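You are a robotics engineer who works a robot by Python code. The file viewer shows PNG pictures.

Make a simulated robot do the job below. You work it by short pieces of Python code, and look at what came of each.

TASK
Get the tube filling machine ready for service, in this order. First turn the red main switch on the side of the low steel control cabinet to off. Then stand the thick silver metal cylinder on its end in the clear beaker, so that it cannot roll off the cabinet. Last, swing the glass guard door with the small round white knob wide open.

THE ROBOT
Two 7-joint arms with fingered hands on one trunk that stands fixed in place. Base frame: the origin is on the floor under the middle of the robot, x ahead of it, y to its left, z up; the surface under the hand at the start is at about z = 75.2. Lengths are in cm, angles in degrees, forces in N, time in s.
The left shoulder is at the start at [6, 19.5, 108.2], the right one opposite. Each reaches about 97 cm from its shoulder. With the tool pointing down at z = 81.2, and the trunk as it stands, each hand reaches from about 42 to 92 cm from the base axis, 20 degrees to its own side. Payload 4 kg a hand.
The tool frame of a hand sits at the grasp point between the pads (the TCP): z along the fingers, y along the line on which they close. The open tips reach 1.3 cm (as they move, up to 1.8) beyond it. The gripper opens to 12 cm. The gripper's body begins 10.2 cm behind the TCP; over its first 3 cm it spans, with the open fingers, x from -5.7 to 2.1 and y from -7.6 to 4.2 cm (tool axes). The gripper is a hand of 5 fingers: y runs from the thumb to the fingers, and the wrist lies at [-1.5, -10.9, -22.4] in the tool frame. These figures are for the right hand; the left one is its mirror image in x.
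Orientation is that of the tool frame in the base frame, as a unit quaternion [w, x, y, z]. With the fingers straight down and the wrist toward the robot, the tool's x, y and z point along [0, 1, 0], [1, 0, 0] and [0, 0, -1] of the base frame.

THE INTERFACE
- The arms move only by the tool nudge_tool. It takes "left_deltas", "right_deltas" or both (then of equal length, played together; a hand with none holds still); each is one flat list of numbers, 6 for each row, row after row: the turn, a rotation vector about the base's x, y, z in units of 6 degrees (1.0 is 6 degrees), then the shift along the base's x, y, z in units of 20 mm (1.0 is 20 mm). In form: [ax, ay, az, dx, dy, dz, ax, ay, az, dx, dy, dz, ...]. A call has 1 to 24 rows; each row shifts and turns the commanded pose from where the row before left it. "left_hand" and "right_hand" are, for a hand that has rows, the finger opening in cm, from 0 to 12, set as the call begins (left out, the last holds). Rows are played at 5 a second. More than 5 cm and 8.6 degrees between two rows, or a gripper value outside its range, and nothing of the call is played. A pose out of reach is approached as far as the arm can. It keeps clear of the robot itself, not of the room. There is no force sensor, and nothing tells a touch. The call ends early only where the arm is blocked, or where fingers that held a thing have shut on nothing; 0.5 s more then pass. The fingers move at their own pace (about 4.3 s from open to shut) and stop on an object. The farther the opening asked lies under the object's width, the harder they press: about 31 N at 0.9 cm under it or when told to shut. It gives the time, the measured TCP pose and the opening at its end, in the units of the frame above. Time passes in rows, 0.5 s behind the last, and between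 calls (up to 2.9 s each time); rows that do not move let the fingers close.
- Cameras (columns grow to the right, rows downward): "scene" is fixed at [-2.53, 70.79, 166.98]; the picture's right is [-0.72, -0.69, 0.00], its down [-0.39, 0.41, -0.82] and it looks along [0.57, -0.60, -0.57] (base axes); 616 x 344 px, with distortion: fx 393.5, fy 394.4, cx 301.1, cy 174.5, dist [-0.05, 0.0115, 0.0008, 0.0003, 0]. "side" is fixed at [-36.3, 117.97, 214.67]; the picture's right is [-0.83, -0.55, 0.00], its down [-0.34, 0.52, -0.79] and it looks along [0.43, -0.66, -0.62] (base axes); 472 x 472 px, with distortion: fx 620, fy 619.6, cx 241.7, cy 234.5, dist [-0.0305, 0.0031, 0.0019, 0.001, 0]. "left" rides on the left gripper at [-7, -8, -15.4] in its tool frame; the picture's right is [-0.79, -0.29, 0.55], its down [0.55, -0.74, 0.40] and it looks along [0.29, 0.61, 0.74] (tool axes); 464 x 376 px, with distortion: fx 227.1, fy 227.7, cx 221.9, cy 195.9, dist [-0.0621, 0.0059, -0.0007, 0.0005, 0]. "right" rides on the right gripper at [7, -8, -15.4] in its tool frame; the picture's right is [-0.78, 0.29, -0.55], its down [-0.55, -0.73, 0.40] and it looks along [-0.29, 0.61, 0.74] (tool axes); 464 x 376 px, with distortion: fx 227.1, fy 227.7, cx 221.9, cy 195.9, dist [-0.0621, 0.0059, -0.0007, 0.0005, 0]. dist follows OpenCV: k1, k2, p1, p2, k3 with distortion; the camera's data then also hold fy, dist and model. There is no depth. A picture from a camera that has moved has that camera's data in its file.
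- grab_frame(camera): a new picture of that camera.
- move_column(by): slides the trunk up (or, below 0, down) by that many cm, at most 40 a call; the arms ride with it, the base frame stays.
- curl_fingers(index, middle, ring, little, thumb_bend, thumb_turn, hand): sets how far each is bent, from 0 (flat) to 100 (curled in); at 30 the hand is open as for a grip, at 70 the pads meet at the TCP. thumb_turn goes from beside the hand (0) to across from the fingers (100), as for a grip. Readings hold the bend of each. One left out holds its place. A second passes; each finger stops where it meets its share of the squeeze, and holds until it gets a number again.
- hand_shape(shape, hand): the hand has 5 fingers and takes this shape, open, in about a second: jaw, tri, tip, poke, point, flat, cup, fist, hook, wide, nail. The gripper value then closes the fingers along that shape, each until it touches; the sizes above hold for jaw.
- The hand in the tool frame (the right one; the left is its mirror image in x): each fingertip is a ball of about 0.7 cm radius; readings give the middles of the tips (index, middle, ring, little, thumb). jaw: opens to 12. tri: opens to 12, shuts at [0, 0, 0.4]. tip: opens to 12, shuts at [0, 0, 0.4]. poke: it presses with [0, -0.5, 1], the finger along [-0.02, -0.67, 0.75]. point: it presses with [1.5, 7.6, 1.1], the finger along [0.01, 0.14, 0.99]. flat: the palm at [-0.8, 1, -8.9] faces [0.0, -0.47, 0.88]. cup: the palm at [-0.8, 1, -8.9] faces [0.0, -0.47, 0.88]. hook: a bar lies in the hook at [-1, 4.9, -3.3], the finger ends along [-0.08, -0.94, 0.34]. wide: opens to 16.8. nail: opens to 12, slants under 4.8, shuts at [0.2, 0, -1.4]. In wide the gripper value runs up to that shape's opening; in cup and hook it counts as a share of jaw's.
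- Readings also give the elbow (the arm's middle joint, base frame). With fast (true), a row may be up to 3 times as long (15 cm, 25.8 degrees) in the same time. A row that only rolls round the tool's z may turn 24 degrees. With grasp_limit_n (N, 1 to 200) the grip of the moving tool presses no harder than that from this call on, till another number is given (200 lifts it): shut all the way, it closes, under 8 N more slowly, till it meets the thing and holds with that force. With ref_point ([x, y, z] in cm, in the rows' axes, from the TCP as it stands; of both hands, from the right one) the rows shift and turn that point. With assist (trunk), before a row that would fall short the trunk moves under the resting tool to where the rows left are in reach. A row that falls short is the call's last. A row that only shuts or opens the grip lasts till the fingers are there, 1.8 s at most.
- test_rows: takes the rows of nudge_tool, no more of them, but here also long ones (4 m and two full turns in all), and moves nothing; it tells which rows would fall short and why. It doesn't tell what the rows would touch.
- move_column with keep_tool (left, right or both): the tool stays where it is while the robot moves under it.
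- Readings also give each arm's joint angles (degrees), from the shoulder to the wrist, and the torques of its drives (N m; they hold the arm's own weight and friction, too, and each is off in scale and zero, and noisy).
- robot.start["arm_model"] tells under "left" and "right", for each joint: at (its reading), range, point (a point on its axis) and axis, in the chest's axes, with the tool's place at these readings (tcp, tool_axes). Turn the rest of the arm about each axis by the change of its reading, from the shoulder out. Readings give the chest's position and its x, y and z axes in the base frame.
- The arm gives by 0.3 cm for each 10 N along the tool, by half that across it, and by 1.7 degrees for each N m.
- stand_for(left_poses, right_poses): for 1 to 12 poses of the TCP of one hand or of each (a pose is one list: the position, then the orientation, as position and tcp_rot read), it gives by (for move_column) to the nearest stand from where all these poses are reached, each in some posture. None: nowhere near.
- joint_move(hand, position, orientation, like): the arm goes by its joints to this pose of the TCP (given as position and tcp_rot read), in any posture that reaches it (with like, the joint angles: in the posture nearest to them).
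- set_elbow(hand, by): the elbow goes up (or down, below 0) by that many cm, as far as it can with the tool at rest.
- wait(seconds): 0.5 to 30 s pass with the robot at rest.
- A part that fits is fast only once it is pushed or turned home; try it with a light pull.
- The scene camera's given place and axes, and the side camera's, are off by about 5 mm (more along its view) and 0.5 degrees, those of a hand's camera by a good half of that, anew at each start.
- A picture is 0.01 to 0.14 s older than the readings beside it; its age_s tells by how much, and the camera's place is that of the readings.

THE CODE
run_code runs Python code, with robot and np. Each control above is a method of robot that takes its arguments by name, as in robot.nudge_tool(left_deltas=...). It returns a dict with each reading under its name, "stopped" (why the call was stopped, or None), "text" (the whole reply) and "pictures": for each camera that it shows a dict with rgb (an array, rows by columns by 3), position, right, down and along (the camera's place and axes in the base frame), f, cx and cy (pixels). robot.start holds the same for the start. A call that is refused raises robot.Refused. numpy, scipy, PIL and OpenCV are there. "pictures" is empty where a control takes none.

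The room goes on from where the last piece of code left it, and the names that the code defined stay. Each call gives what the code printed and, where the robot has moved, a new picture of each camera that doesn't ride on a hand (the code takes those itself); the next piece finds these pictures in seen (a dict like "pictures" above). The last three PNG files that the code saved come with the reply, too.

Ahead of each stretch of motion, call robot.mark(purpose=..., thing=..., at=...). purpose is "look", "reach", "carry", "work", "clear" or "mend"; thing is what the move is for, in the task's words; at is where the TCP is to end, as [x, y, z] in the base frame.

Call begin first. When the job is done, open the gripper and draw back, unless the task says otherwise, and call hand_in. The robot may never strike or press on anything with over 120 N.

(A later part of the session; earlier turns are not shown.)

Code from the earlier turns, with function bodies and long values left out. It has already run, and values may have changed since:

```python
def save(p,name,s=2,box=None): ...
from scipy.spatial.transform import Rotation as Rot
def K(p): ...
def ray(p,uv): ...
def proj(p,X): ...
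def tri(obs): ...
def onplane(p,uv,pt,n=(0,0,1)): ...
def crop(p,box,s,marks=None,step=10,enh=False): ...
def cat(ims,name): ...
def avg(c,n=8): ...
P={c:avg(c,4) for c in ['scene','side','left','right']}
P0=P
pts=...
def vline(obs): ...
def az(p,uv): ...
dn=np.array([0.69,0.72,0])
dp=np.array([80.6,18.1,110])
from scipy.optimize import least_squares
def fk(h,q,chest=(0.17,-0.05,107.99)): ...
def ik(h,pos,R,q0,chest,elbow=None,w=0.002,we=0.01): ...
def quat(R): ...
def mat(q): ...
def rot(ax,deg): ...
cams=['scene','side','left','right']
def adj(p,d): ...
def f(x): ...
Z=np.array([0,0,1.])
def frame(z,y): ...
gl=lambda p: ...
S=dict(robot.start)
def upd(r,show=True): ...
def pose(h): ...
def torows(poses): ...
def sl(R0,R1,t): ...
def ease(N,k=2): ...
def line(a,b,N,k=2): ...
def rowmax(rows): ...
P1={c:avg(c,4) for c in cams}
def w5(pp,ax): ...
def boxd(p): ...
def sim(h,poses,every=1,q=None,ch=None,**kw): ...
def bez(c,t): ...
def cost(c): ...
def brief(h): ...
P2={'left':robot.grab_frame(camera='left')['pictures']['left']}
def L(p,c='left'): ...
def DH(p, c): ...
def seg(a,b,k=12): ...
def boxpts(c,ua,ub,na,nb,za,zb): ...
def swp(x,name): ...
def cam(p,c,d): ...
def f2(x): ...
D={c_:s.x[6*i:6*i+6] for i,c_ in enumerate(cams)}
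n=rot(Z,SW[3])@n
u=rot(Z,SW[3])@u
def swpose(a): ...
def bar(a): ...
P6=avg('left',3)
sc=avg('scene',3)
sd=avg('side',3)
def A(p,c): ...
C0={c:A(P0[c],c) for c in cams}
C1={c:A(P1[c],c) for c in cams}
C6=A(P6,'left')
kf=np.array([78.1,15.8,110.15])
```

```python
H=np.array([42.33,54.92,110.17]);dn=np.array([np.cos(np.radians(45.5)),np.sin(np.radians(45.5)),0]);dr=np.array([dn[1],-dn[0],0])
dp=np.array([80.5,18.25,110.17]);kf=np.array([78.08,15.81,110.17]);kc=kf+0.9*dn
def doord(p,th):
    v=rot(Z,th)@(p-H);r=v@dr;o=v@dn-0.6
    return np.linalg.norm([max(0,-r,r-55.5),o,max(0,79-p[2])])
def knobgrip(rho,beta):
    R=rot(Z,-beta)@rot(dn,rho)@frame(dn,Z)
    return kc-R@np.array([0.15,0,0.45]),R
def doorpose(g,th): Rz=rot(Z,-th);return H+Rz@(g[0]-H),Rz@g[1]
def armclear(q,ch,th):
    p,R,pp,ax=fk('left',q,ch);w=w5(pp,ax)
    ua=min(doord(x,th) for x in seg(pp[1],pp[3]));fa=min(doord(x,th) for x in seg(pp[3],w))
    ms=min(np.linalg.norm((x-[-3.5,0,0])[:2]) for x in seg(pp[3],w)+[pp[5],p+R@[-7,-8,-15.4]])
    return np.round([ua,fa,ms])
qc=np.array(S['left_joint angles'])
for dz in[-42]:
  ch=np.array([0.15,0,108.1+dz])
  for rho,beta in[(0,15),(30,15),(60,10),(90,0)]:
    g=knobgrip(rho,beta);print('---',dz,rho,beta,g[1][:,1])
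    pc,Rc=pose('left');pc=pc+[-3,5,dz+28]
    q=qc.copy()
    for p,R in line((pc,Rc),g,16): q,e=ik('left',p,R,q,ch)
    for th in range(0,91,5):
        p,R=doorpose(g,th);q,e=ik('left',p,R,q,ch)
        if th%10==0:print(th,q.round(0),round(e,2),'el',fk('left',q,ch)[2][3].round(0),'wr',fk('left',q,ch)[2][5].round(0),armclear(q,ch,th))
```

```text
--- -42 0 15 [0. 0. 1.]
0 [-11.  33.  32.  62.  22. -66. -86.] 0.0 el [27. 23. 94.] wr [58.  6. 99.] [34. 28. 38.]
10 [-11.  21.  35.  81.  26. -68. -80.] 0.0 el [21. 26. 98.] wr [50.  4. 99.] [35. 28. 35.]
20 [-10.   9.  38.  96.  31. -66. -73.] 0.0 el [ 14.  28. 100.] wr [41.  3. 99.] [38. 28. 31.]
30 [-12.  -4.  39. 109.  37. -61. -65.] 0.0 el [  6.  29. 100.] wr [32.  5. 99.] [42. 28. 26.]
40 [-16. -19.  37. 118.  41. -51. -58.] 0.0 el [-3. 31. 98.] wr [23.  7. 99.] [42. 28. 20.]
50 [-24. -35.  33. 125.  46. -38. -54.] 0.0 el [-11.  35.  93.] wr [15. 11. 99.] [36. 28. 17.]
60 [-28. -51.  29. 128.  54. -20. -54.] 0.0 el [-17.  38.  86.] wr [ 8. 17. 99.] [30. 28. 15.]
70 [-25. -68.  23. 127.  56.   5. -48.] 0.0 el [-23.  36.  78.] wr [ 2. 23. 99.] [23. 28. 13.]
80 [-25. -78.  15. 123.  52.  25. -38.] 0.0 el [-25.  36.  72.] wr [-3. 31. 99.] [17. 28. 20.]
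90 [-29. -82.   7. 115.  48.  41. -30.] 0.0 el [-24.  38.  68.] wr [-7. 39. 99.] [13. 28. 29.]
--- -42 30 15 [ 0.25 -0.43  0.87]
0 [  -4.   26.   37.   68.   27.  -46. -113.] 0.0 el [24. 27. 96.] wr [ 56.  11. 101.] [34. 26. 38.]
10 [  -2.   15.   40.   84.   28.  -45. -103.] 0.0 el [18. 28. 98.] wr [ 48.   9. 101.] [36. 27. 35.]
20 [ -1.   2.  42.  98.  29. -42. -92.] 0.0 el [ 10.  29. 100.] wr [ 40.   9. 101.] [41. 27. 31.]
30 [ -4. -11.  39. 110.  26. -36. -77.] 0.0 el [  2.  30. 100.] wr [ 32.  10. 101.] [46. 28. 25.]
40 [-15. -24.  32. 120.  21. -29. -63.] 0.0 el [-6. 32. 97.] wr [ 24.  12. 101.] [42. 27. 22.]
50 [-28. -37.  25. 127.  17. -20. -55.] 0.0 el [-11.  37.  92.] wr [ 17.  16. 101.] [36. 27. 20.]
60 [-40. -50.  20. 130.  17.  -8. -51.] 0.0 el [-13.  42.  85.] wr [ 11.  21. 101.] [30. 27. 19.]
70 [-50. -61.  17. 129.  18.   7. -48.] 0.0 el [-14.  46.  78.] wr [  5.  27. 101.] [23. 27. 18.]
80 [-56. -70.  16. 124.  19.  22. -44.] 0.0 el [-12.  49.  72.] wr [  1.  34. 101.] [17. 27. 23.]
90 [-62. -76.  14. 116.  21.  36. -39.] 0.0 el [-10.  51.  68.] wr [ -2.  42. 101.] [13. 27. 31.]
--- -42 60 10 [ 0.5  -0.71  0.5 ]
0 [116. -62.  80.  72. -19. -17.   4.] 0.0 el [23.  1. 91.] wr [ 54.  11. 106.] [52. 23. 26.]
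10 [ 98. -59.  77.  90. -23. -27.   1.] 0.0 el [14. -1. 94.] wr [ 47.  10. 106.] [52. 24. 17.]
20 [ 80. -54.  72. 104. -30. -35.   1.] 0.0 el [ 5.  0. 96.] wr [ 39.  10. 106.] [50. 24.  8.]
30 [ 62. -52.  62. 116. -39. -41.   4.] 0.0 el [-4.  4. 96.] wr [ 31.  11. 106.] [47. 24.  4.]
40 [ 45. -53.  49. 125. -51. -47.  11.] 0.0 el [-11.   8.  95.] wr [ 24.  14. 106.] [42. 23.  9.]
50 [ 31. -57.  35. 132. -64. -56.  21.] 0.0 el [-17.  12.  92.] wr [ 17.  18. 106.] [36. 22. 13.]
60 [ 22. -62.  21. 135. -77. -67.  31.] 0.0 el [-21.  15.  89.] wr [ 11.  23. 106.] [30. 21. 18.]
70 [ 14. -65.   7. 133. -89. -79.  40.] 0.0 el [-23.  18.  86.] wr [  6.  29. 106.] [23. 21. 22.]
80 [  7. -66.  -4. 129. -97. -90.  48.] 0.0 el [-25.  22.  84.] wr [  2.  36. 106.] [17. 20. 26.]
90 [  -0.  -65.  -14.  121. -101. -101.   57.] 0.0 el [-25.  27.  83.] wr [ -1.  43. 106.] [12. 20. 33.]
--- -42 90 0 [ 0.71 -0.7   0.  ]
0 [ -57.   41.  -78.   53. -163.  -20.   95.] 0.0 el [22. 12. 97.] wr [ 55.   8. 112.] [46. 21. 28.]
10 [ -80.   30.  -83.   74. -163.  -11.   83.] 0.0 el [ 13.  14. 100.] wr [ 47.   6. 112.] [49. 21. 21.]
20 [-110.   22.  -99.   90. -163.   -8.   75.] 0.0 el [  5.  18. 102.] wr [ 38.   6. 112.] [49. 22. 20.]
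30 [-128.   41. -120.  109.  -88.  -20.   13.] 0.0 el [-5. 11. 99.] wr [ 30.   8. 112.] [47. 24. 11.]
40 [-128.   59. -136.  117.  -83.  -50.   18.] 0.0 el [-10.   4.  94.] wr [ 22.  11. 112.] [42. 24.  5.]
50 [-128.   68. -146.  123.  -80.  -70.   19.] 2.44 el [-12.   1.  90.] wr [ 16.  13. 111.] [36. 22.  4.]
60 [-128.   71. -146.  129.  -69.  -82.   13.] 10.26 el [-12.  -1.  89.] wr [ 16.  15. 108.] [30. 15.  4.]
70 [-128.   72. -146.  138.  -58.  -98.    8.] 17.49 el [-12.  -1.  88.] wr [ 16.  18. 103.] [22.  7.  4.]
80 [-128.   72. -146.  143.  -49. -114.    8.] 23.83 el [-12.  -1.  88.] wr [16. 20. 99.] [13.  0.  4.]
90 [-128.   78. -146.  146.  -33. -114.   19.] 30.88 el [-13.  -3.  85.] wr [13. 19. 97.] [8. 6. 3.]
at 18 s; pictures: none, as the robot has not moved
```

```python
gl=lambda p:(dp-p)@dn
GK=knobgrip(25,15)
p0,R0=pose('left');pw=np.array([60,19,102.])
def bz(Ps,t):
    Ps=[np.array(p,float) for p in Ps]
    while len(Ps)>1:Ps=[a+(b-a)*t for a,b in zip(Ps[:-1],Ps[1:])]
    return Ps[0]
sm=lambda t:(lambda t:t*t*(3-2*t))(np.clip(t,0,1))
path=[(bz([p0,p0+10*n+2*Z-1*u,[55,22,88],pw],t),sl(R0,GK[1],0.6*sm(t)+0.4*t**1.5)) for t in ease(21)]
rows=torows(path);print(rowmax(rows));qw=sim('left',path,2)
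print(robot.test_rows(left_deltas=rows)['text'])
ch=np.array([0.15,0,108.1-42]);q=qw
for d in np.linspace(0,14,5):q,e=ik('left',pw,GK[1],q,ch+[0,0,14-d])
for p,R in line((pw,GK[1]),GK,6): q,e=ik('left',p,R,q,ch)
for th in range(0,91,5):
    p,R=doorpose(GK,th);q,e=ik('left',p,R,q,ch)
    if th%15==0:print(th,q.round(0),round(e,2),'el',fk('left',q,ch)[2][3].round(0),'wr',fk('left',q,ch)[2][5].round(0),armclear(q,ch,th))
```

```text
(21, np.float64(9.517904773012964), np.float64(2.379357316512736))
0 [57.3 12.9 70. ] [ 37.  28.  22. 135. -64. -46.  80.] 0.0 el [ 23.  40. 104.] wr [43. 33. 74.] glass [25. 16. 22. 13.] box [ 3.4 -0.1  3.6]
2 [56.9 14.3 70.4] [ 39.  26.  22. 135. -66. -47.  81.] 0.0 el [ 22.  40. 105.] wr [42. 34. 75.] glass [26. 16. 22. 12.] box [3.7 1.4 3.7]
4 [56.3 16.7 71.9] [ 39.  20.  21. 138. -62. -46.  76.] 0.0 el [ 19.  39. 107.] wr [40. 35. 77.] glass [29. 16. 23. 10.] box [5.1 3.9 4.9]
6 [55.8 18.5 74.2] [ 36.  12.  21. 142. -51. -44.  63.] 0.0 el [ 15.  36. 110.] wr [38. 34. 81.] glass [33. 18. 25.  9.] box [6.1 5.7 6.9]
8 [55.6 19.8 77.1] [ 31.   3.  23. 145. -31. -42.  44.] 0.0 el [ 12.  33. 112.] wr [35. 32. 85.] glass [38. 22. 28.  8.] box [6.7 7.7 9.8]
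10 [55.7 20.6 80.5] [ 27.  -3.  29. 146.  -6. -42.  17.] 0.0 el [  8.  31. 114.] wr [33. 28. 88.] glass [42. 26. 31.  8.] box [ 7.5 10.2 13.4]
12 [56.  20.9 84.4] [ 25.  -6.  36. 145.  15. -49. -10.] 0.0 el [  6.  30. 114.] wr [32. 24. 89.] glass [44. 30. 34.  9.] box [ 9.1 13.2 17.4]
14 [56.6 20.9 88.6] [ 22.  -4.  42. 143.  27. -62. -33.] 0.0 el [  7.  30. 114.] wr [32. 20. 90.] glass [43. 33. 37. 11.] box [11.8 16.6 21.6]
16 [57.4 20.5 93. ] [ 20.   0.  45. 140.  29. -75. -51.] 0.0 el [ 10.  30. 114.] wr [33. 16. 90.] glass [41. 35. 38. 13.] box [15.3 20.4 25.7]
18 [58.6 19.9 97.5] [ 17.   5.  46. 136.  25. -84. -67.] 0.0 el [ 12.  31. 113.] wr [35. 14. 91.] glass [39. 35. 39. 14.] box [19.3 24.4 29.6]
20 [ 59.7  19.2 101.3] [ 15.   8.  46. 132.  21. -87. -77.] 0.0 el [ 14.  31. 113.] wr [37. 13. 92.] glass [38. 34. 39. 15.] box [22.7 27.9 32.7]
21 [ 60.  19. 102.] [ 15.   8.  46. 131.  20. -87. -78.] 0.0 el [ 14.  31. 113.] wr [38. 13. 93.] glass [38. 34. 38. 15.] box [23.4 28.5 33.3]
every row is in reach
left fingertips at the last pose, as now bent (base frame): [[60.7, 18.6, 102.4], [60.0, 19.9, 103.1], [58.9, 20.8, 103.7], [56.9, 21.3, 104.1], [60.0, 19.6, 101.0]]
0 [   1.   29.   47.   68.   22.  -51. -111.] 0.0 el [25. 27. 95.] wr [ 56.  10. 101.] [32. 27. 40.]
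15 [  6.  11.  51.  92.  28. -49. -96.] 0.0 el [15. 29. 99.] wr [ 44.   8. 101.] [37. 27. 34.]
30 [  4. -12.  47. 110.  28. -40. -72.] 0.0 el [  2.  29. 100.] wr [ 32.   9. 101.] [46. 28. 25.]
45 [-14. -32.  34. 125.  19. -28. -51.] 0.0 el [-10.  32.  95.] wr [ 20.  13. 101.] [39. 27. 20.]
60 [-36. -50.  23. 131.  16. -11. -43.] 0.0 el [-15.  41.  85.] wr [ 10.  20. 101.] [30. 27. 18.]
75 [-51. -67.  18. 128.  16.  11. -38.] 0.0 el [-14.  47.  74.] wr [  2.  30. 101.] [20. 27. 19.]
90 [-61. -77.  15. 117.  18.  33. -32.] 0.0 el [-11.  50.  67.] wr [ -3.  41. 101.] [13. 27. 31.]
at 18 s; pictures: scene, side
```

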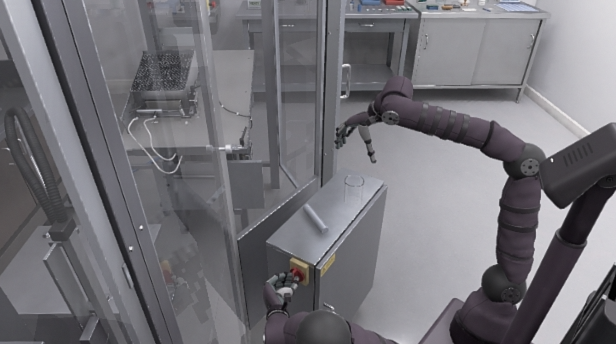

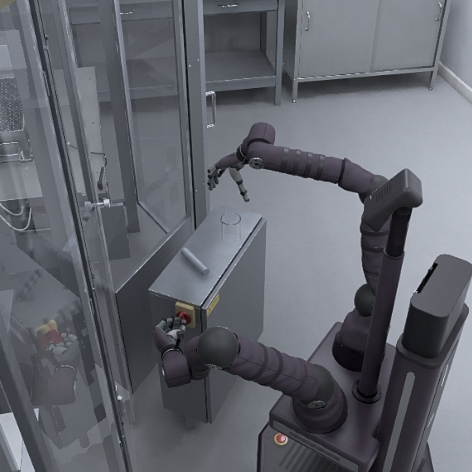

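```python
C2=A(P2['left'],'left')
cat([crop(C2,(325,170,425,220),8,enh=True),crop(C6,(320,165,395,250),8,enh=True)],'a.png')
cat([crop(C1['right'],(65,180,155,250),9,enh=True),crop(C1['left'],(345,75,405,152),9,enh=True)],'b.png')
cat([crop(C1['right'],(165,238,240,298),9,enh=True),crop(C2,(362,68,458,155),7,enh=True),crop(C0['right'],(128,262,178,307),10,enh=True)],'c.png')
```

```text
at 18 s; pictures: a.png, b.png, c.png
```

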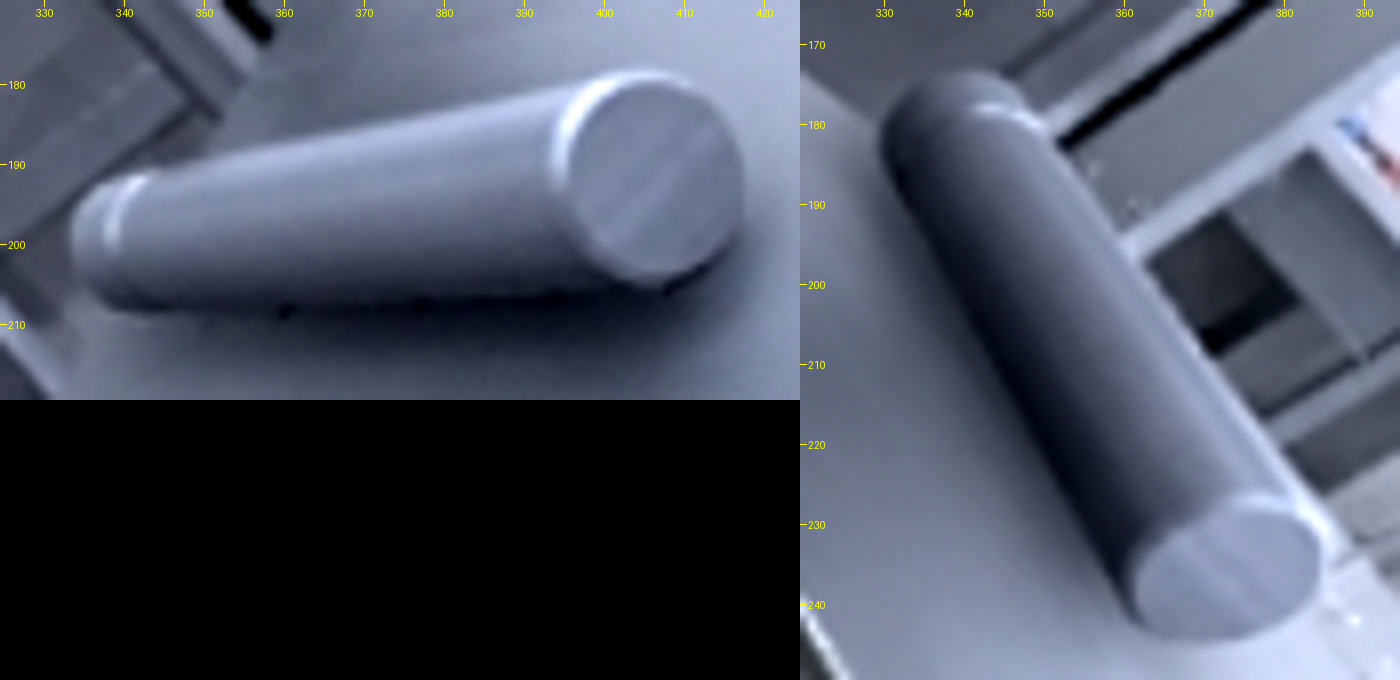

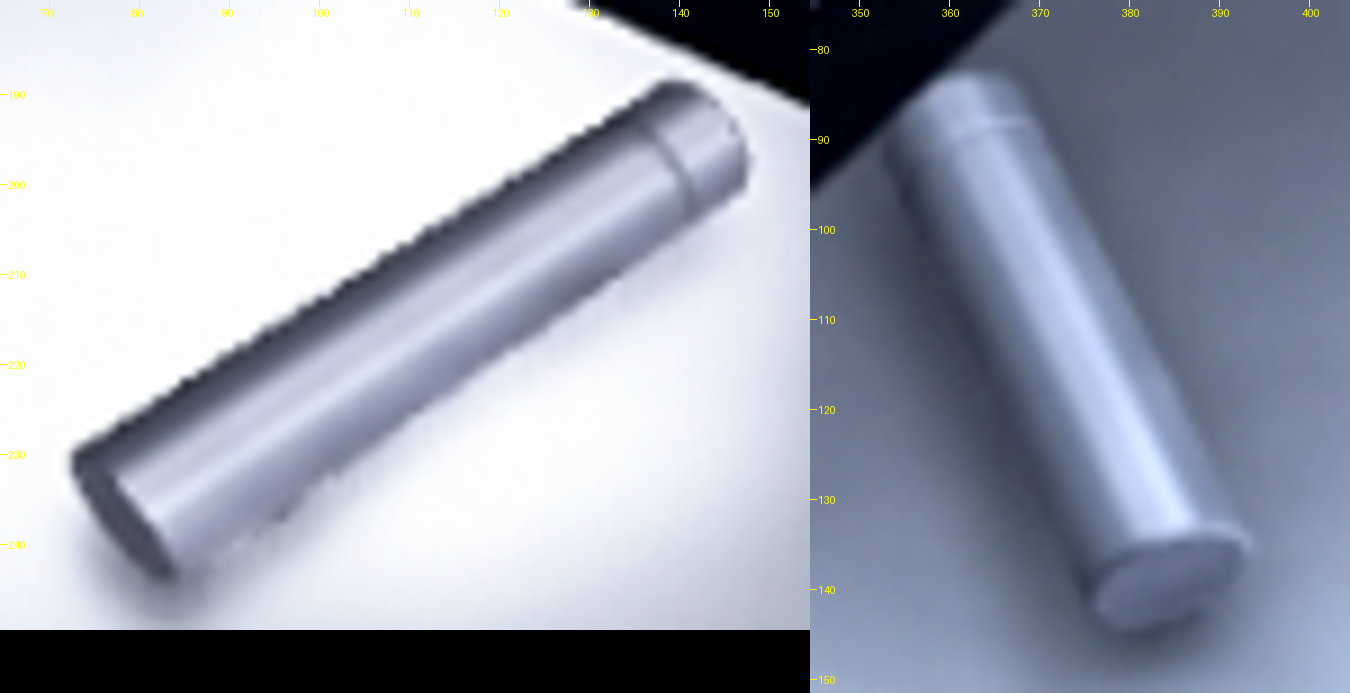

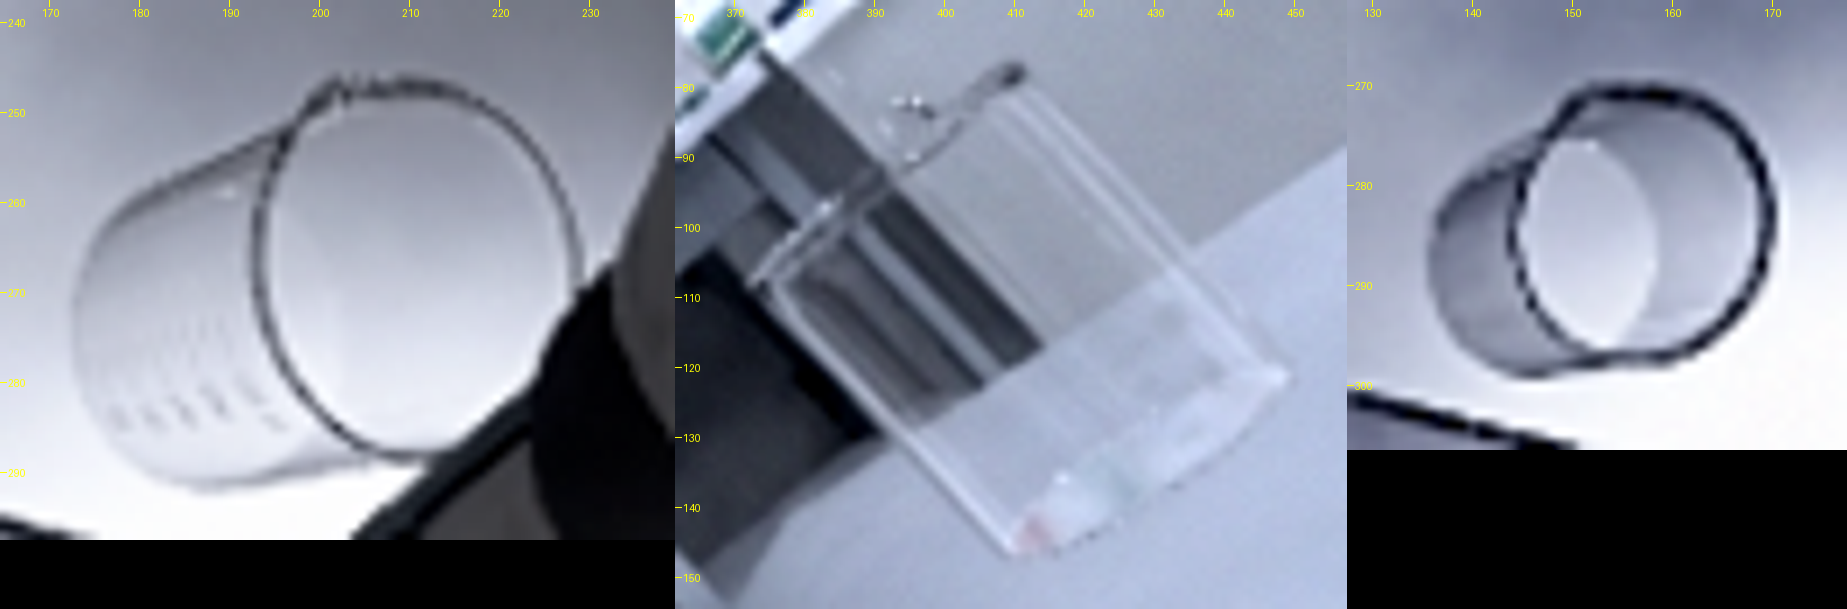

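```python
cn,e=tri([(C2,(406.3,192.3)),(C6,(373,236)),(C1['right'],(78.6,236.8)),(C1['left'],(384.3,139.3))]);print(cn,e)
cf,e=tri([(C2,(341,200)),(C6,(338.3,180.3)),(C1['right'],(142.3,194.8)),(C1['left'],(360,88.3))]);print(cf,e)
def circ(c,a,r,k=24):
    a=np.array(a,float);a/=np.linalg.norm(a);e1=np.cross(a,[0.3,0.5,0.8]);e1/=np.linalg.norm(e1);e2=np.cross(a,e1)
    return [np.array(c)+r*(e1*np.cos(t)+e2*np.sin(t)) for t in np.linspace(0,2*np.pi,k,endpoint=False)]
ca=cf-cn;print(np.linalg.norm(ca));ca/=np.linalg.norm(ca)
M=circ(cn,ca,1.45)+circ(cf,ca,1.45)
cat([crop(C2,(325,170,425,220),7,proj(C2,M),enh=True),crop(C6,(320,165,395,250),6,proj(C6,M),enh=True),crop(C1['right'],(65,180,155,250),7,proj(C1['right'],M),enh=True)],'a.png')
RO=[(C1['right'],[(193,265),(196,278),(203,286),(210,288.3),(228.6,267),(224,254),(217,248.7),(210,247)]),(C0['right'],[(144,284),(147,292),(153,297),(160,297),(167,291.5),(170,283),(166,274),(159,271)]),(C0['scene'],[(344.3,181),(363.2,180.5),(354,186),(354,174.7)]),(C0['side'],[(220.3,218.7),(240,218),(230,224),(230,212.5)]),(C2,[(372.8,108),(410.8,77.5)]),(C0['left'],[(434,127),(452,137.7),(456,113)])]
def fr(x):
    r=[]
    for p,uvs in RO:
        c=proj(p,circ(x[:3],Z,x[3],720))
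        r+=[np.linalg.norm(c-uv,axis=1).min() for uv in uvs]
    return r
s=least_squares(fr,[63.4,-25.4,84.8,3.6],diff_step=1e-3);print(s.x,s.fun);BK=s.x
M=circ(BK[:3],Z,BK[3])+circ([BK[0],BK[1],75.2],Z,3.45)
cat([crop(C1['right'],(165,238,240,298),9,proj(C1['right'],M),enh=True),crop(C2,(362,68,458,155),7,proj(C2,M),enh=True),crop(C0['right'],(128,262,178,307),10,proj(C0['right'],M),enh=True)],'c.png')
```

```text
[59.59 -4.96 76.56] [array([ 0.6, -0.2]), array([-0.3,  0.8]), array([-0.5, -1.2]), array([ 0.7, -0.6])]
[72.48 -9.62 76.75] [array([0.5, 0.1]), array([0.6, 0.8]), array([ 0.2, -1.7]), array([0.5, 0.3])]
13.709052102537601
[ 63.4  -25.54  84.52   3.46] [0.2  0.34 0.9  0.76 0.5  0.31 0.69 1.22 0.42 0.74 0.67 0.75 0.78 0.02 0.04 0.25 0.72 0.85 0.1  0.31 0.57 0.53 0.3  0.08 0.02 0.04 0.81 0.53 1.28]
at 18 s; pictures: a.png, c.png
```

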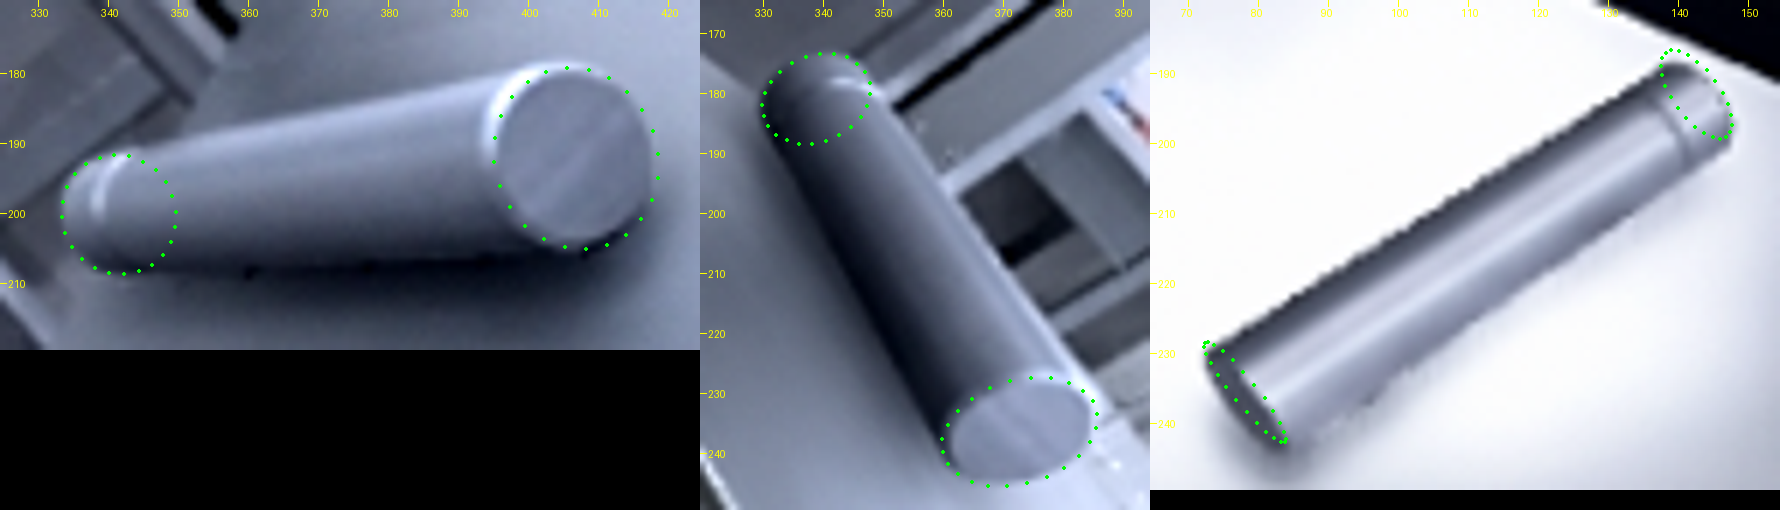

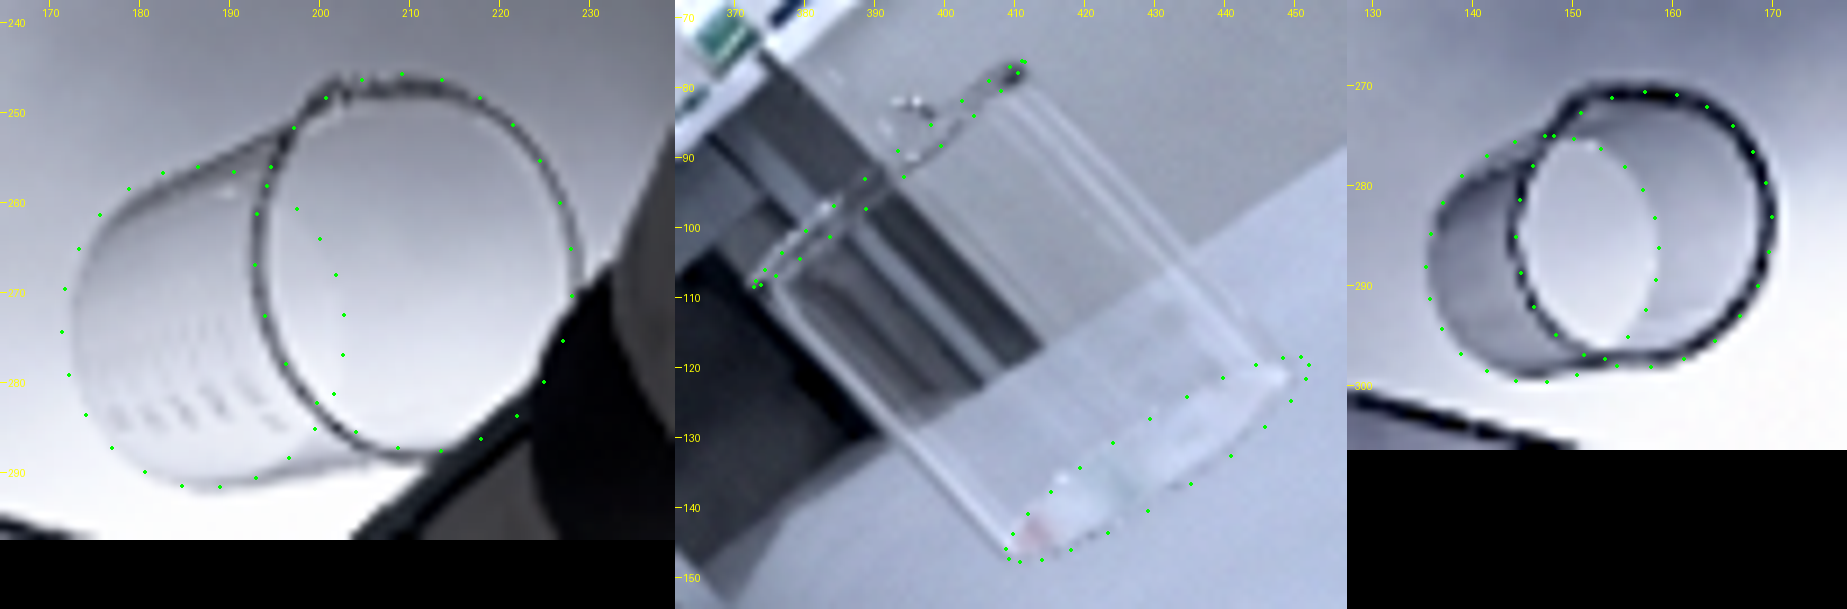

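```python
p0,R0=pose('left');pw=np.array([64,17.5,107.])
path=[(p0,R0)]*2+[(bz([p0,p0+10*n+3*Z+1*u,[61,19,93],pw],t),sl(R0,GK[1],0.3*sm(t)+0.7*t**1.5)) for t in ease(22)]
rows=torows(path);print(rowmax(rows));qw=sim('left',path,2)
tr=robot.test_rows(left_deltas=rows)['text'];print(tr)
mg=min(gl(p+R@v) for p,R in path for v in [np.array([4.4,3.5,-1.6]),np.array([2.7,3.3,0]),np.array([-.6,3.3,.5]),np.array([4.5,5.5,-5]),np.array([-1.5,6,-4])]);print('hand-glass',mg)
if rowmax(rows)[1]<8.6 and 'every row' in tr and mg>6:
    robot.mark(purpose='clear',thing='red main switch',at=[float(v) for v in pw])
    upd(robot.nudge_tool(left_deltas=rows,left_hand=5.0),False);brief('left')
    sc=avg('scene',3);sd=avg('side',3);P7=avg('left',3)
    cat([crop(sc,(275,250,325,295),14,proj(A(sc,'scene'),bar(90)[48:])),crop(sd,(160,290,210,335),14)],'a.png');save(P7,'b.png',2.5)
```

```text
(24, np.float64(8.513272914474195), np.float64(2.399055175647901))
0 [57.3 12.9 70. ] [ 37.  28.  22. 135. -64. -46.  80.] 0.0 el [ 23.  40. 104.] wr [43. 33. 74.] glass [25. 16. 22. 13.] box [ 3.4 -0.1  3.6]
2 [57.3 12.9 70. ] [ 37.  28.  22. 135. -64. -46.  80.] 0.0 el [ 23.  40. 104.] wr [43. 33. 74.] glass [25. 16. 22. 13.] box [ 3.4 -0.1  3.6]
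4 [57.2 14.3 70.5] [ 38.  27.  22. 135. -66. -47.  81.] 0.0 el [ 22.  40. 105.] wr [43. 34. 75.] glass [26. 15. 22. 12.] box [3.4 1.3 4. ]
6 [57.3 16.5 72.4] [ 38.  21.  21. 136. -63. -45.  78.] 0.0 el [ 19.  39. 107.] wr [42. 35. 78.] glass [28. 15. 22. 10.] box [4.1 3.5 5.4]
8 [57.6 18.  75. ] [ 36.  14.  21. 138. -54. -43.  69.] 0.0 el [ 16.  36. 110.] wr [40. 35. 82.] glass [32. 17. 23.  8.] box [4.7 5.1 7.4]
10 [58.1 19.  78.4] [ 31.   6.  23. 140. -39. -38.  54.] 0.0 el [ 13.  34. 112.] wr [39. 33. 86.] glass [36. 19. 25.  7.] box [ 5.3  7.3 10.5]
12 [58.8 19.4 82.3] [ 26.  -0.  27. 139. -15. -34.  30.] 0.0 el [ 10.  32. 113.] wr [37. 29. 90.] glass [40. 22. 28.  6.] box [ 7.  10.3 14.4]
14 [59.7 19.5 86.5] [ 24.  -4.  34. 135.  11. -34.   0.] 0.0 el [  7.  30. 114.] wr [36. 25. 93.] glass [43. 26. 30.  6.] box [ 9.6 13.9 18.9]
16 [60.6 19.3 91.1] [ 23.  -5.  40. 131.  28. -42. -27.] 0.0 el [  7.  30. 114.] wr [36. 21. 95.] glass [43. 29. 33.  7.] box [12.8 18.  23.2]
18 [61.6 18.8 95.7] [ 21.  -2.  44. 128.  35. -54. -47.] 0.0 el [  8.  30. 114.] wr [37. 17. 96.] glass [42. 32. 35.  9.] box [16.6 22.4 27.6]
20 [ 62.6  18.3 100.4] [ 17.   3.  47. 125.  32. -67. -64.] 0.0 el [ 11.  30. 114.] wr [38. 14. 97.] glass [40. 33. 36. 11.] box [20.9 26.6 31.9]
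22 [ 63.5  17.7 104.9] [ 14.   8.  47. 121.  26. -76. -78.] 0.0 el [ 14.  31. 113.] wr [40. 12. 98.] glass [38. 33. 37. 13.] box [25.5 30.7 36. ]
24 [ 64.   17.5 107. ] [ 13.  10.  46. 119.  21. -79. -85.] 0.0 el [ 15.  31. 113.] wr [42. 11. 98.] glass [37. 32. 37. 14.] box [27.7 32.7 37.9]
every row is in reach
left fingertips at the last pose, as now bent (base frame): [[64.7, 17.1, 107.4], [64.0, 18.4, 108.1], [62.9, 19.3, 108.7], [60.9, 19.8, 109.1], [64.0, 18.1, 106.0]]
hand-glass 7.197478113971468
t 24.1 stopped None pos [63.85, 17.31, 107.02] rot [0.206, 0.475, 0.525, 0.675] w 5.11 q [10.6, 9.9, 44.2, 119.1, 22.0, -79.3, -84.8] el [15.12, 30.28, 112.52] chest [0.15, 0.04, 80.1]
  tips [[-0.47, 3.09, 0.44], [1.1, 3.19, 0.55], [2.71, 3.23, 0.02], [4.23, 3.44, -1.42], [0.04, -3.38, 0.5]] bend [53.0, 53.0, 53.0, 54.0, 53.0, 100.0] tq [-4.74, -12.4, 5.49, -9.91, -1.57, -0.69, -0.03]
at 24 s; pictures: scene, side, a.png, b.png
```

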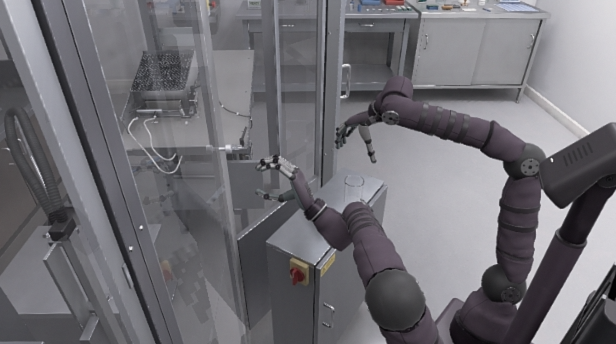

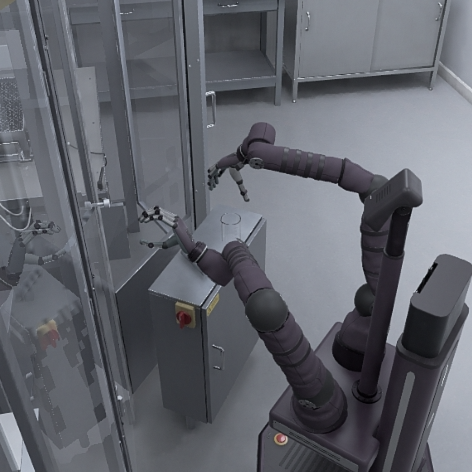

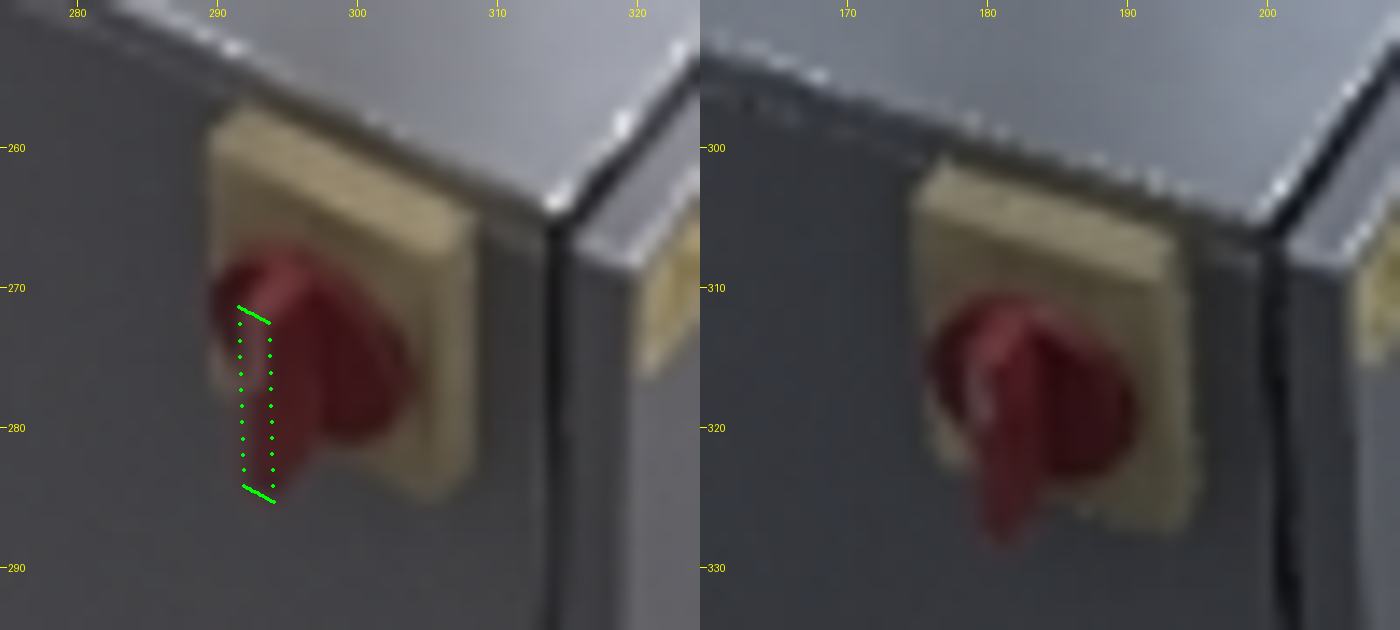

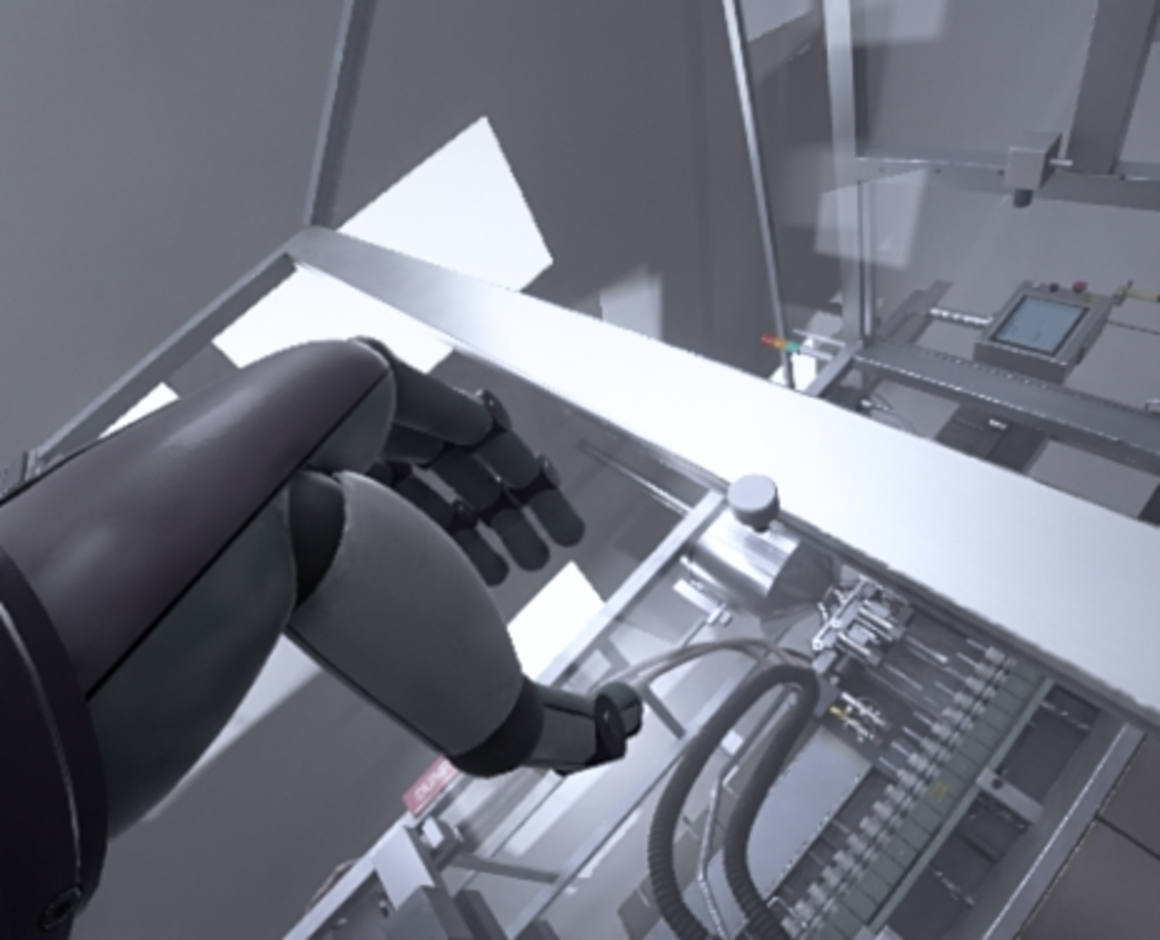

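```python
cn[2]=cf[2]=76.62;ca=cf-cn;CL=np.linalg.norm(ca);ca/=CL;cy=np.cross(Z,ca)
al=np.radians(8)
Rg=frame(-Z*np.cos(al)-ca*np.sin(al),cy)
gp=cf-2.3*ca+0.35*Z
def rsim(poses,every=2,q=None):
    q=np.array(S['right_joint angles']) if q is None else q;ch=np.array(S['chest position'])
    pl,Rl,ppl,axl=fk('left',S['left_joint angles'],ch)
    LP=np.array(seg(ppl[3],w5(ppl,axl))+seg(ppl[5],pl)+[pl+Rl@[-7,-8,-15.4]])
    for i,(p,R) in enumerate(poses):
        q,e=ik('right',p,R,q,ch);_,_,pp,ax=fk('right',q,ch)
        RP=np.array(seg(pp[3],w5(pp,ax))+seg(pp[5],p+R@[-1,5,-6]))
        if i%every==0 or i==len(poses)-1:print(i,p.round(1),q.round(0),round(e,2),'el',pp[3].round(0),'wr',pp[5].round(0),'w5',w5(pp,ax).round(0),'left',np.linalg.norm(LP[:,None]-RP[None],axis=2).min().round(0))
    return q
p0,R0=pose('right');preR=gp+5*Z
reach=[(bz([p0,(p0+preR)/2+[4,3,2],preR],t),sl(R0,Rg,t)) for t in ease(12)]
print(rowmax(torows(reach)))
qg=rsim(reach+line(reach[-1],(gp,Rg),4),3)
def carrypath(gp,Rg,yaw=0,N=24,top=86.6):
    out=[]
    for t in ease(N):
        a=90*(1-(1-t)**1.6)
        R=rot(Z,yaw*sm(t))@rot(cy,-a)
        s1=sm((t-0.3)/0.7);s2=sm((t-0.2)/0.55)
        z0=75.2+1.42*np.cos(np.radians(a))+0.35*min(1,t*8)
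        b=np.array([*(cn[:2]+(BK[:2]-cn[:2])*s1),z0+(top-z0)*s2])
        out.append((b+R@(gp-cn),R@Rg,b,a))
    return out
for yaw in[0,15]:
    cp=carrypath(gp,Rg,yaw);path=[c[:2] for c in cp];print(yaw,rowmax(torows(path)))
    rsim(path+line(path[-1],(path[-1][0]-11.2*Z,path[-1][1]),4),2,qg)
for c in cp:print(c[2].round(1),round(c[3]),round(np.linalg.norm(c[2][:2]-BK[:2]),1),end=' | ')
```

```text
(12, np.float64(7.050038245125251), np.float64(2.8289364923184186))
0 [ 57.9 -16.7 102.9] [-34.   8.  -6.  82. -34.  67.  29.] 0.0 el [ 13. -27. 114.] wr [ 47. -18. 125.] w5 [ 45. -13. 123.] left 29.0
3 [ 61.6 -14.2  99.4] [-28.  15.  -3.  76. -22.  61.  11.] 0.0 el [ 17. -26. 113.] wr [ 52. -19. 122.] w5 [ 49. -13. 121.] left 27.0
6 [ 66.1 -11.3  93.4] [-16.  26.   5.  66.  -8.  62. -16.] 0.0 el [ 24. -25. 110.] wr [ 59. -20. 116.] w5 [ 57. -14. 117.] left 25.0
9 [69.1 -9.5 86.8] [ -7.  39.  15.  52.  -1.  71. -39.] 0.0 el [ 31. -24. 105.] wr [ 67. -20. 109.] w5 [ 65. -15. 112.] left 25.0
12 [70.3 -8.8 82. ] [ -4.  50.  21.  41.  -1.  81. -52.] 0.0 el [ 35. -23. 100.] wr [ 71. -21. 104.] w5 [ 69. -16. 108.] left 26.0
15 [70.3 -8.8 79.5] [ -3.  49.  20.  46.  -0.  77. -54.] 0.0 el [ 35. -24. 100.] wr [ 71. -21. 101.] w5 [ 69. -16. 105.] left 27.0
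17 [70.3 -8.8 77. ] [ -2.  49.  20.  49.   1.  73. -55.] 0.0 el [ 35. -24. 100.] wr [ 71. -21.  99.] w5 [ 69. -16. 103.] left 27.0
0 (24, np.float64(6.2737640901092835), np.float64(2.197552975175401))
0 [70.3 -8.8 77. ] [ -2.  49.  20.  49.   1.  73. -55.] 0.0 el [ 35. -24. 100.] wr [ 71. -21.  99.] w5 [ 69. -16. 103.] left 27.0
2 [70.2 -8.8 78.4] [ -3.  44.  18.  58.  -0.  66. -57.] 0.0 el [ 33. -25. 103.] wr [ 69. -20. 101.] w5 [ 67. -14. 104.] left 26.0
4 [69.6 -8.6 80.9] [ -6.  34.  15.  73.  -3.  51. -59.] 0.0 el [ 28. -26. 107.] wr [ 63. -18. 103.] w5 [ 61. -12. 106.] left 23.0
6 [68.7 -8.2 82.9] [-10.  25.  12.  86.  -8.  37. -58.] 0.0 el [ 24. -26. 110.] wr [ 58. -16. 104.] w5 [ 56. -10. 106.] left 20.0
8 [67.5 -7.8 85.6] [-18.  18.   6.  98. -17.  26. -53.] 0.0 el [ 20. -26. 112.] wr [ 53. -14. 105.] w5 [ 50.  -9. 106.] left 17.0
10 [66.3 -8.6 88.8] [-28.  12.  -4. 108. -32.  16. -42.] 0.0 el [ 16. -26. 114.] wr [ 49. -14. 106.] w5 [ 45.  -9. 105.] left 15.0
12 [ 65.4 -10.9  92.2] [-40.   6. -19. 117. -63.   8. -18.] 0.0 el [ 12. -28. 114.] wr [ 46. -15. 107.] w5 [ 42. -12. 103.] left 16.0
14 [ 64.7 -14.   95.2] [-105.   -6.  -88.  122. -112.    8.   17.] 0.01 el [ 11. -34. 112.] wr [ 43. -18. 108.] w5 [ 41. -19. 102.] left 18.0
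16 [ 64.1 -17.5  97.3] [ -94.  -19.  -75.  124. -122.   17.   13.] 0.0 el [ 10. -40. 108.] wr [ 42. -21. 107.] w5 [ 40. -21. 101.] left 20.0
18 [ 63.7 -20.9  97.9] [ -92.  -28.  -73.  127. -133.   21.   12.] 0.0 el [ 10. -45. 105.] wr [ 40. -24. 106.] w5 [ 39. -25.  99.] left 23.0
20 [ 63.4 -23.6  98. ] [ -90.  -35.  -73.  128. -141.   22.   10.] 0.0 el [ 10. -48. 101.] wr [ 39. -26. 104.] w5 [ 38. -27.  98.] left 25.0
22 [ 63.1 -25.2  98. ] [ -89.  -39.  -73.  129. -146.   23.    8.] 0.0 el [  9. -49.  99.] wr [ 39. -28. 103.] w5 [ 38. -29.  96.] left 27.0
24 [ 63.1 -25.4  98. ] [ -89.  -40.  -73.  129. -147.   23.    8.] 0.0 el [  9. -50.  99.] wr [ 39. -28. 103.] w5 [ 38. -29.  96.] left 27.0
26 [ 63.1 -25.4  96.1] [ -91.  -43.  -76.  131. -151.   25.    8.] 0.0 el [ 10. -50.  97.] wr [ 39. -28. 101.] w5 [ 38. -29.  94.] left 27.0
28 [ 63.1 -25.4  88.7] [ -95.  -55.  -86.  135. -163.   32.    7.] 0.0 el [ 12. -53.  90.] wr [ 39. -28.  93.] w5 [ 38. -29.  87.] left 28.0
29 [ 63.1 -25.4  86.8] [ -97.  -61.  -87.  136. -163.   35.    1.] 0.0 el [ 13. -54.  86.] wr [ 39. -28.  91.] w5 [ 38. -28.  85.] left 28.0
15 (24, np.float64(6.2791110218849), np.float64(2.2273406404236327))
0 [70.3 -8.8 77. ] [ -2.  49.  20.  49.   1.  73. -55.] 0.0 el [ 35. -24. 100.] wr [ 71. -21.  99.] w5 [ 69. -16. 103.] left 27.0
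2 [70.2 -8.8 78.4] [ -3.  44.  18.  58.  -0.  66. -57.] 0.0 el [ 33. -25. 103.] wr [ 69. -20. 101.] w5 [ 67. -14. 104.] left 26.0
4 [69.7 -8.5 80.9] [ -6.  34.  16.  72.  -3.  52. -60.] 0.0 el [ 28. -26. 107.] wr [ 64. -18. 103.] w5 [ 61. -12. 106.] left 23.0
6 [68.8 -7.9 82.9] [ -9.  26.  13.  85.  -7.  39. -61.] 0.0 el [ 24. -26. 110.] wr [ 59. -16. 104.] w5 [ 56. -10. 106.] left 20.0
8 [67.6 -7.3 85.6] [-14.  19.  10.  96. -13.  28. -60.] 0.0 el [ 20. -26. 112.] wr [ 54. -15. 105.] w5 [ 51.  -9. 106.] left 17.0
10 [66.5 -8.  88.8] [-18.  12.   7. 104. -19.  19. -59.] 0.0 el [ 16. -27. 113.] wr [ 50. -15. 106.] w5 [ 47. -10. 106.] left 15.0
12 [ 65.6 -10.2  92.2] [-17.   6.   7. 110. -21.  13. -64.] 0.0 el [ 13. -29. 114.] wr [ 47. -17. 107.] w5 [ 43. -12. 107.] left 15.0
14 [ 64.8 -13.4  95.2] [-13.   1.   9. 111.  -4.  11. -88.] 0.0 el [ 10. -30. 114.] wr [ 44. -21. 108.] w5 [ 42. -15. 109.] left 17.0
16 [ 64.2 -17.   97.3] [ -15.   -3.    1.  107.   29.   15. -127.] 0.0 el [  8. -31. 114.] wr [ 43. -25. 107.] w5 [ 42. -20. 112.] left 20.0
18 [ 63.8 -20.6  97.9] [ -16.   -5.   -9.  106.   53.   21. -158.] 0.0 el [  7. -32. 113.] wr [ 42. -29. 106.] w5 [ 42. -27. 112.] left 23.0
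20 [ 63.4 -23.5  98. ] [ -49.   -9.  -45.  107.   58.   23. -171.] 0.01 el [  6. -35. 112.] wr [ 41. -32. 104.] w5 [ 42. -31. 110.] left 26.0
22 [ 63.1 -25.3  98. ] [ -66.  -16.  -59.  108.   50.   19. -171.] 0.0 el [  6. -39. 109.] wr [ 40. -34. 103.] w5 [ 41. -33. 109.] left 28.0
24 [ 63.  -25.5  98. ] [ -68.  -18.  -60.  109.   49.   18. -171.] 0.0 el [  6. -40. 109.] wr [ 40. -34. 103.] w5 [ 41. -34. 109.] left 28.0
26 [ 63.  -25.5  96.1] [ -74.  -21.  -64.  111.   45.   15. -171.] 0.0 el [  6. -42. 107.] wr [ 40. -34. 101.] w5 [ 41. -34. 107.] left 28.0
28 [ 63.  -25.5  88.7] [ -85.  -35.  -74.  119.   33.    4. -171.] 0.0 el [  8. -48. 101.] wr [ 40. -34.  93.] w5 [ 41. -34. 100.] left 28.0
29 [ 63.  -25.5  86.8] [ -87.  -38.  -76.  121.   30.    2. -171.] 0.0 el [  9. -49. 100.] wr [ 40. -34.  91.] w5 [ 41. -34.  98.] left 29.0
[59.6 -5.  76.6] 0 20.9 | [59.6 -5.  76.7] 2 20.9 | [59.6 -5.  76.7] 6 20.9 | [59.6 -5.  76.8] 13 20.9 | [59.6 -5.  76.9] 19 20.9 | [59.6 -5.  76.8] 25 20.9 | [59.6 -5.  76.8] 30 20.9 | [59.6 -5.  77.2] 36 20.9 | [59.6 -5.  77.8] 41 20.9 | [59.7 -5.4 78.7] 46 20.4 | [59.8 -6.3 79.7] 51 19.6 | [60.1 -7.5 80.9] 56 18.3 | [60.3 -9.  82.1] 60 16.8 | [ 60.7 -10.8  83.3] 65 15.0 | [ 61.  -12.7  84.5] 68 13.1 | [ 61.4 -14.6  85.4] 72 11.1 | [ 61.8 -16.7  86.1] 76 9.0 | [ 62.1 -18.6  86.5] 79 7.1 | [ 62.5 -20.4  86.6] 82 5.2 | [ 62.8 -22.1  86.6] 84 3.5 | [ 63.  -23.5  86.6] 86 2.1 | [ 63.2 -24.6  86.6] 88 1.0 | [ 63.4 -25.3  86.6] 89 0.3 | [ 63.4 -25.5  86.6] 90 0.0 | [ 63.4 -25.5  86.6] 90 0.0 |
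at 24 s; pictures: none, as the robot has not moved
```

```python
al=np.radians(5)
Rg=frame(-Z*np.cos(al)-ca*np.sin(al),cy)
ch=np.array(S['chest position'])
def cpose(t,yaw,gp,Rg,top=86.6):
    a=90*(1-(1-t)**1.6)
    R=rot(Z,yaw)@rot(cy,-a)
    s1=sm((t-0.3)/0.7);s2=sm((t-0.2)/0.55)
    z0=75.2+1.42*np.cos(np.radians(a))+0.35*min(1,t*8)
    b=np.array([*(cn[:2]+(BK[:2]-cn[:2])*s1),z0+(top-z0)*s2])
    return b+R@(gp-cn),R@Rg
q=qg.copy();Y=[]
for t in np.linspace(0,1,13):
    def ff(x):
        p,R=cpose(t,x[7],gp,Rg);pq,Rq,_,_=fk('right',x[:7],ch)
        return np.concatenate([pq-p,Rot.from_matrix(Rq@R.T).as_rotvec()*30,[0.05*(x[4]+12*min(1,3*t)),0.02*(x[2]-(20-15*min(1,2*t)))]])
    x=least_squares(ff,np.r_[q,0]).x;q=x[:7];Y.append(x[7]);print(round(t,2),x.round(0))
```

```text
0.0 [ -5.  55.  20.  39.  -0.  81. -64.  11.]
0.08 [ -4.  37.  18.  69.  -3.  55. -58.  -0.]
0.17 [ -7.  29.  15.  81.  -6.  43. -60.   1.]
0.25 [-11.  23.  12.  91.  -9.  32. -62.   4.]
0.33 [-15.  17.  10.  99. -12.  23. -65.   7.]
0.42 [-17.  12.   8. 105. -12.  17. -70.   9.]
0.5 [-19.   6.   5. 110. -12.  11. -76.  10.]
0.58 [-17.   1.   5. 114. -12.   5. -80.   9.]
0.67 [-14.  -4.   5. 118. -12.  -0. -85.   7.]
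0.75 [-11.  -6.   5. 121. -12.  -6. -88.   4.]
0.83 [ -8.  -8.   5. 124. -12. -13. -92.   2.]
0.92 [ -6.  -8.   5. 126. -12. -18. -94.  -0.]
1.0 [ -5.  -9.   5. 127. -12. -20. -95.  -1.]
at 24 s; pictures: none, as the robot has not moved
```

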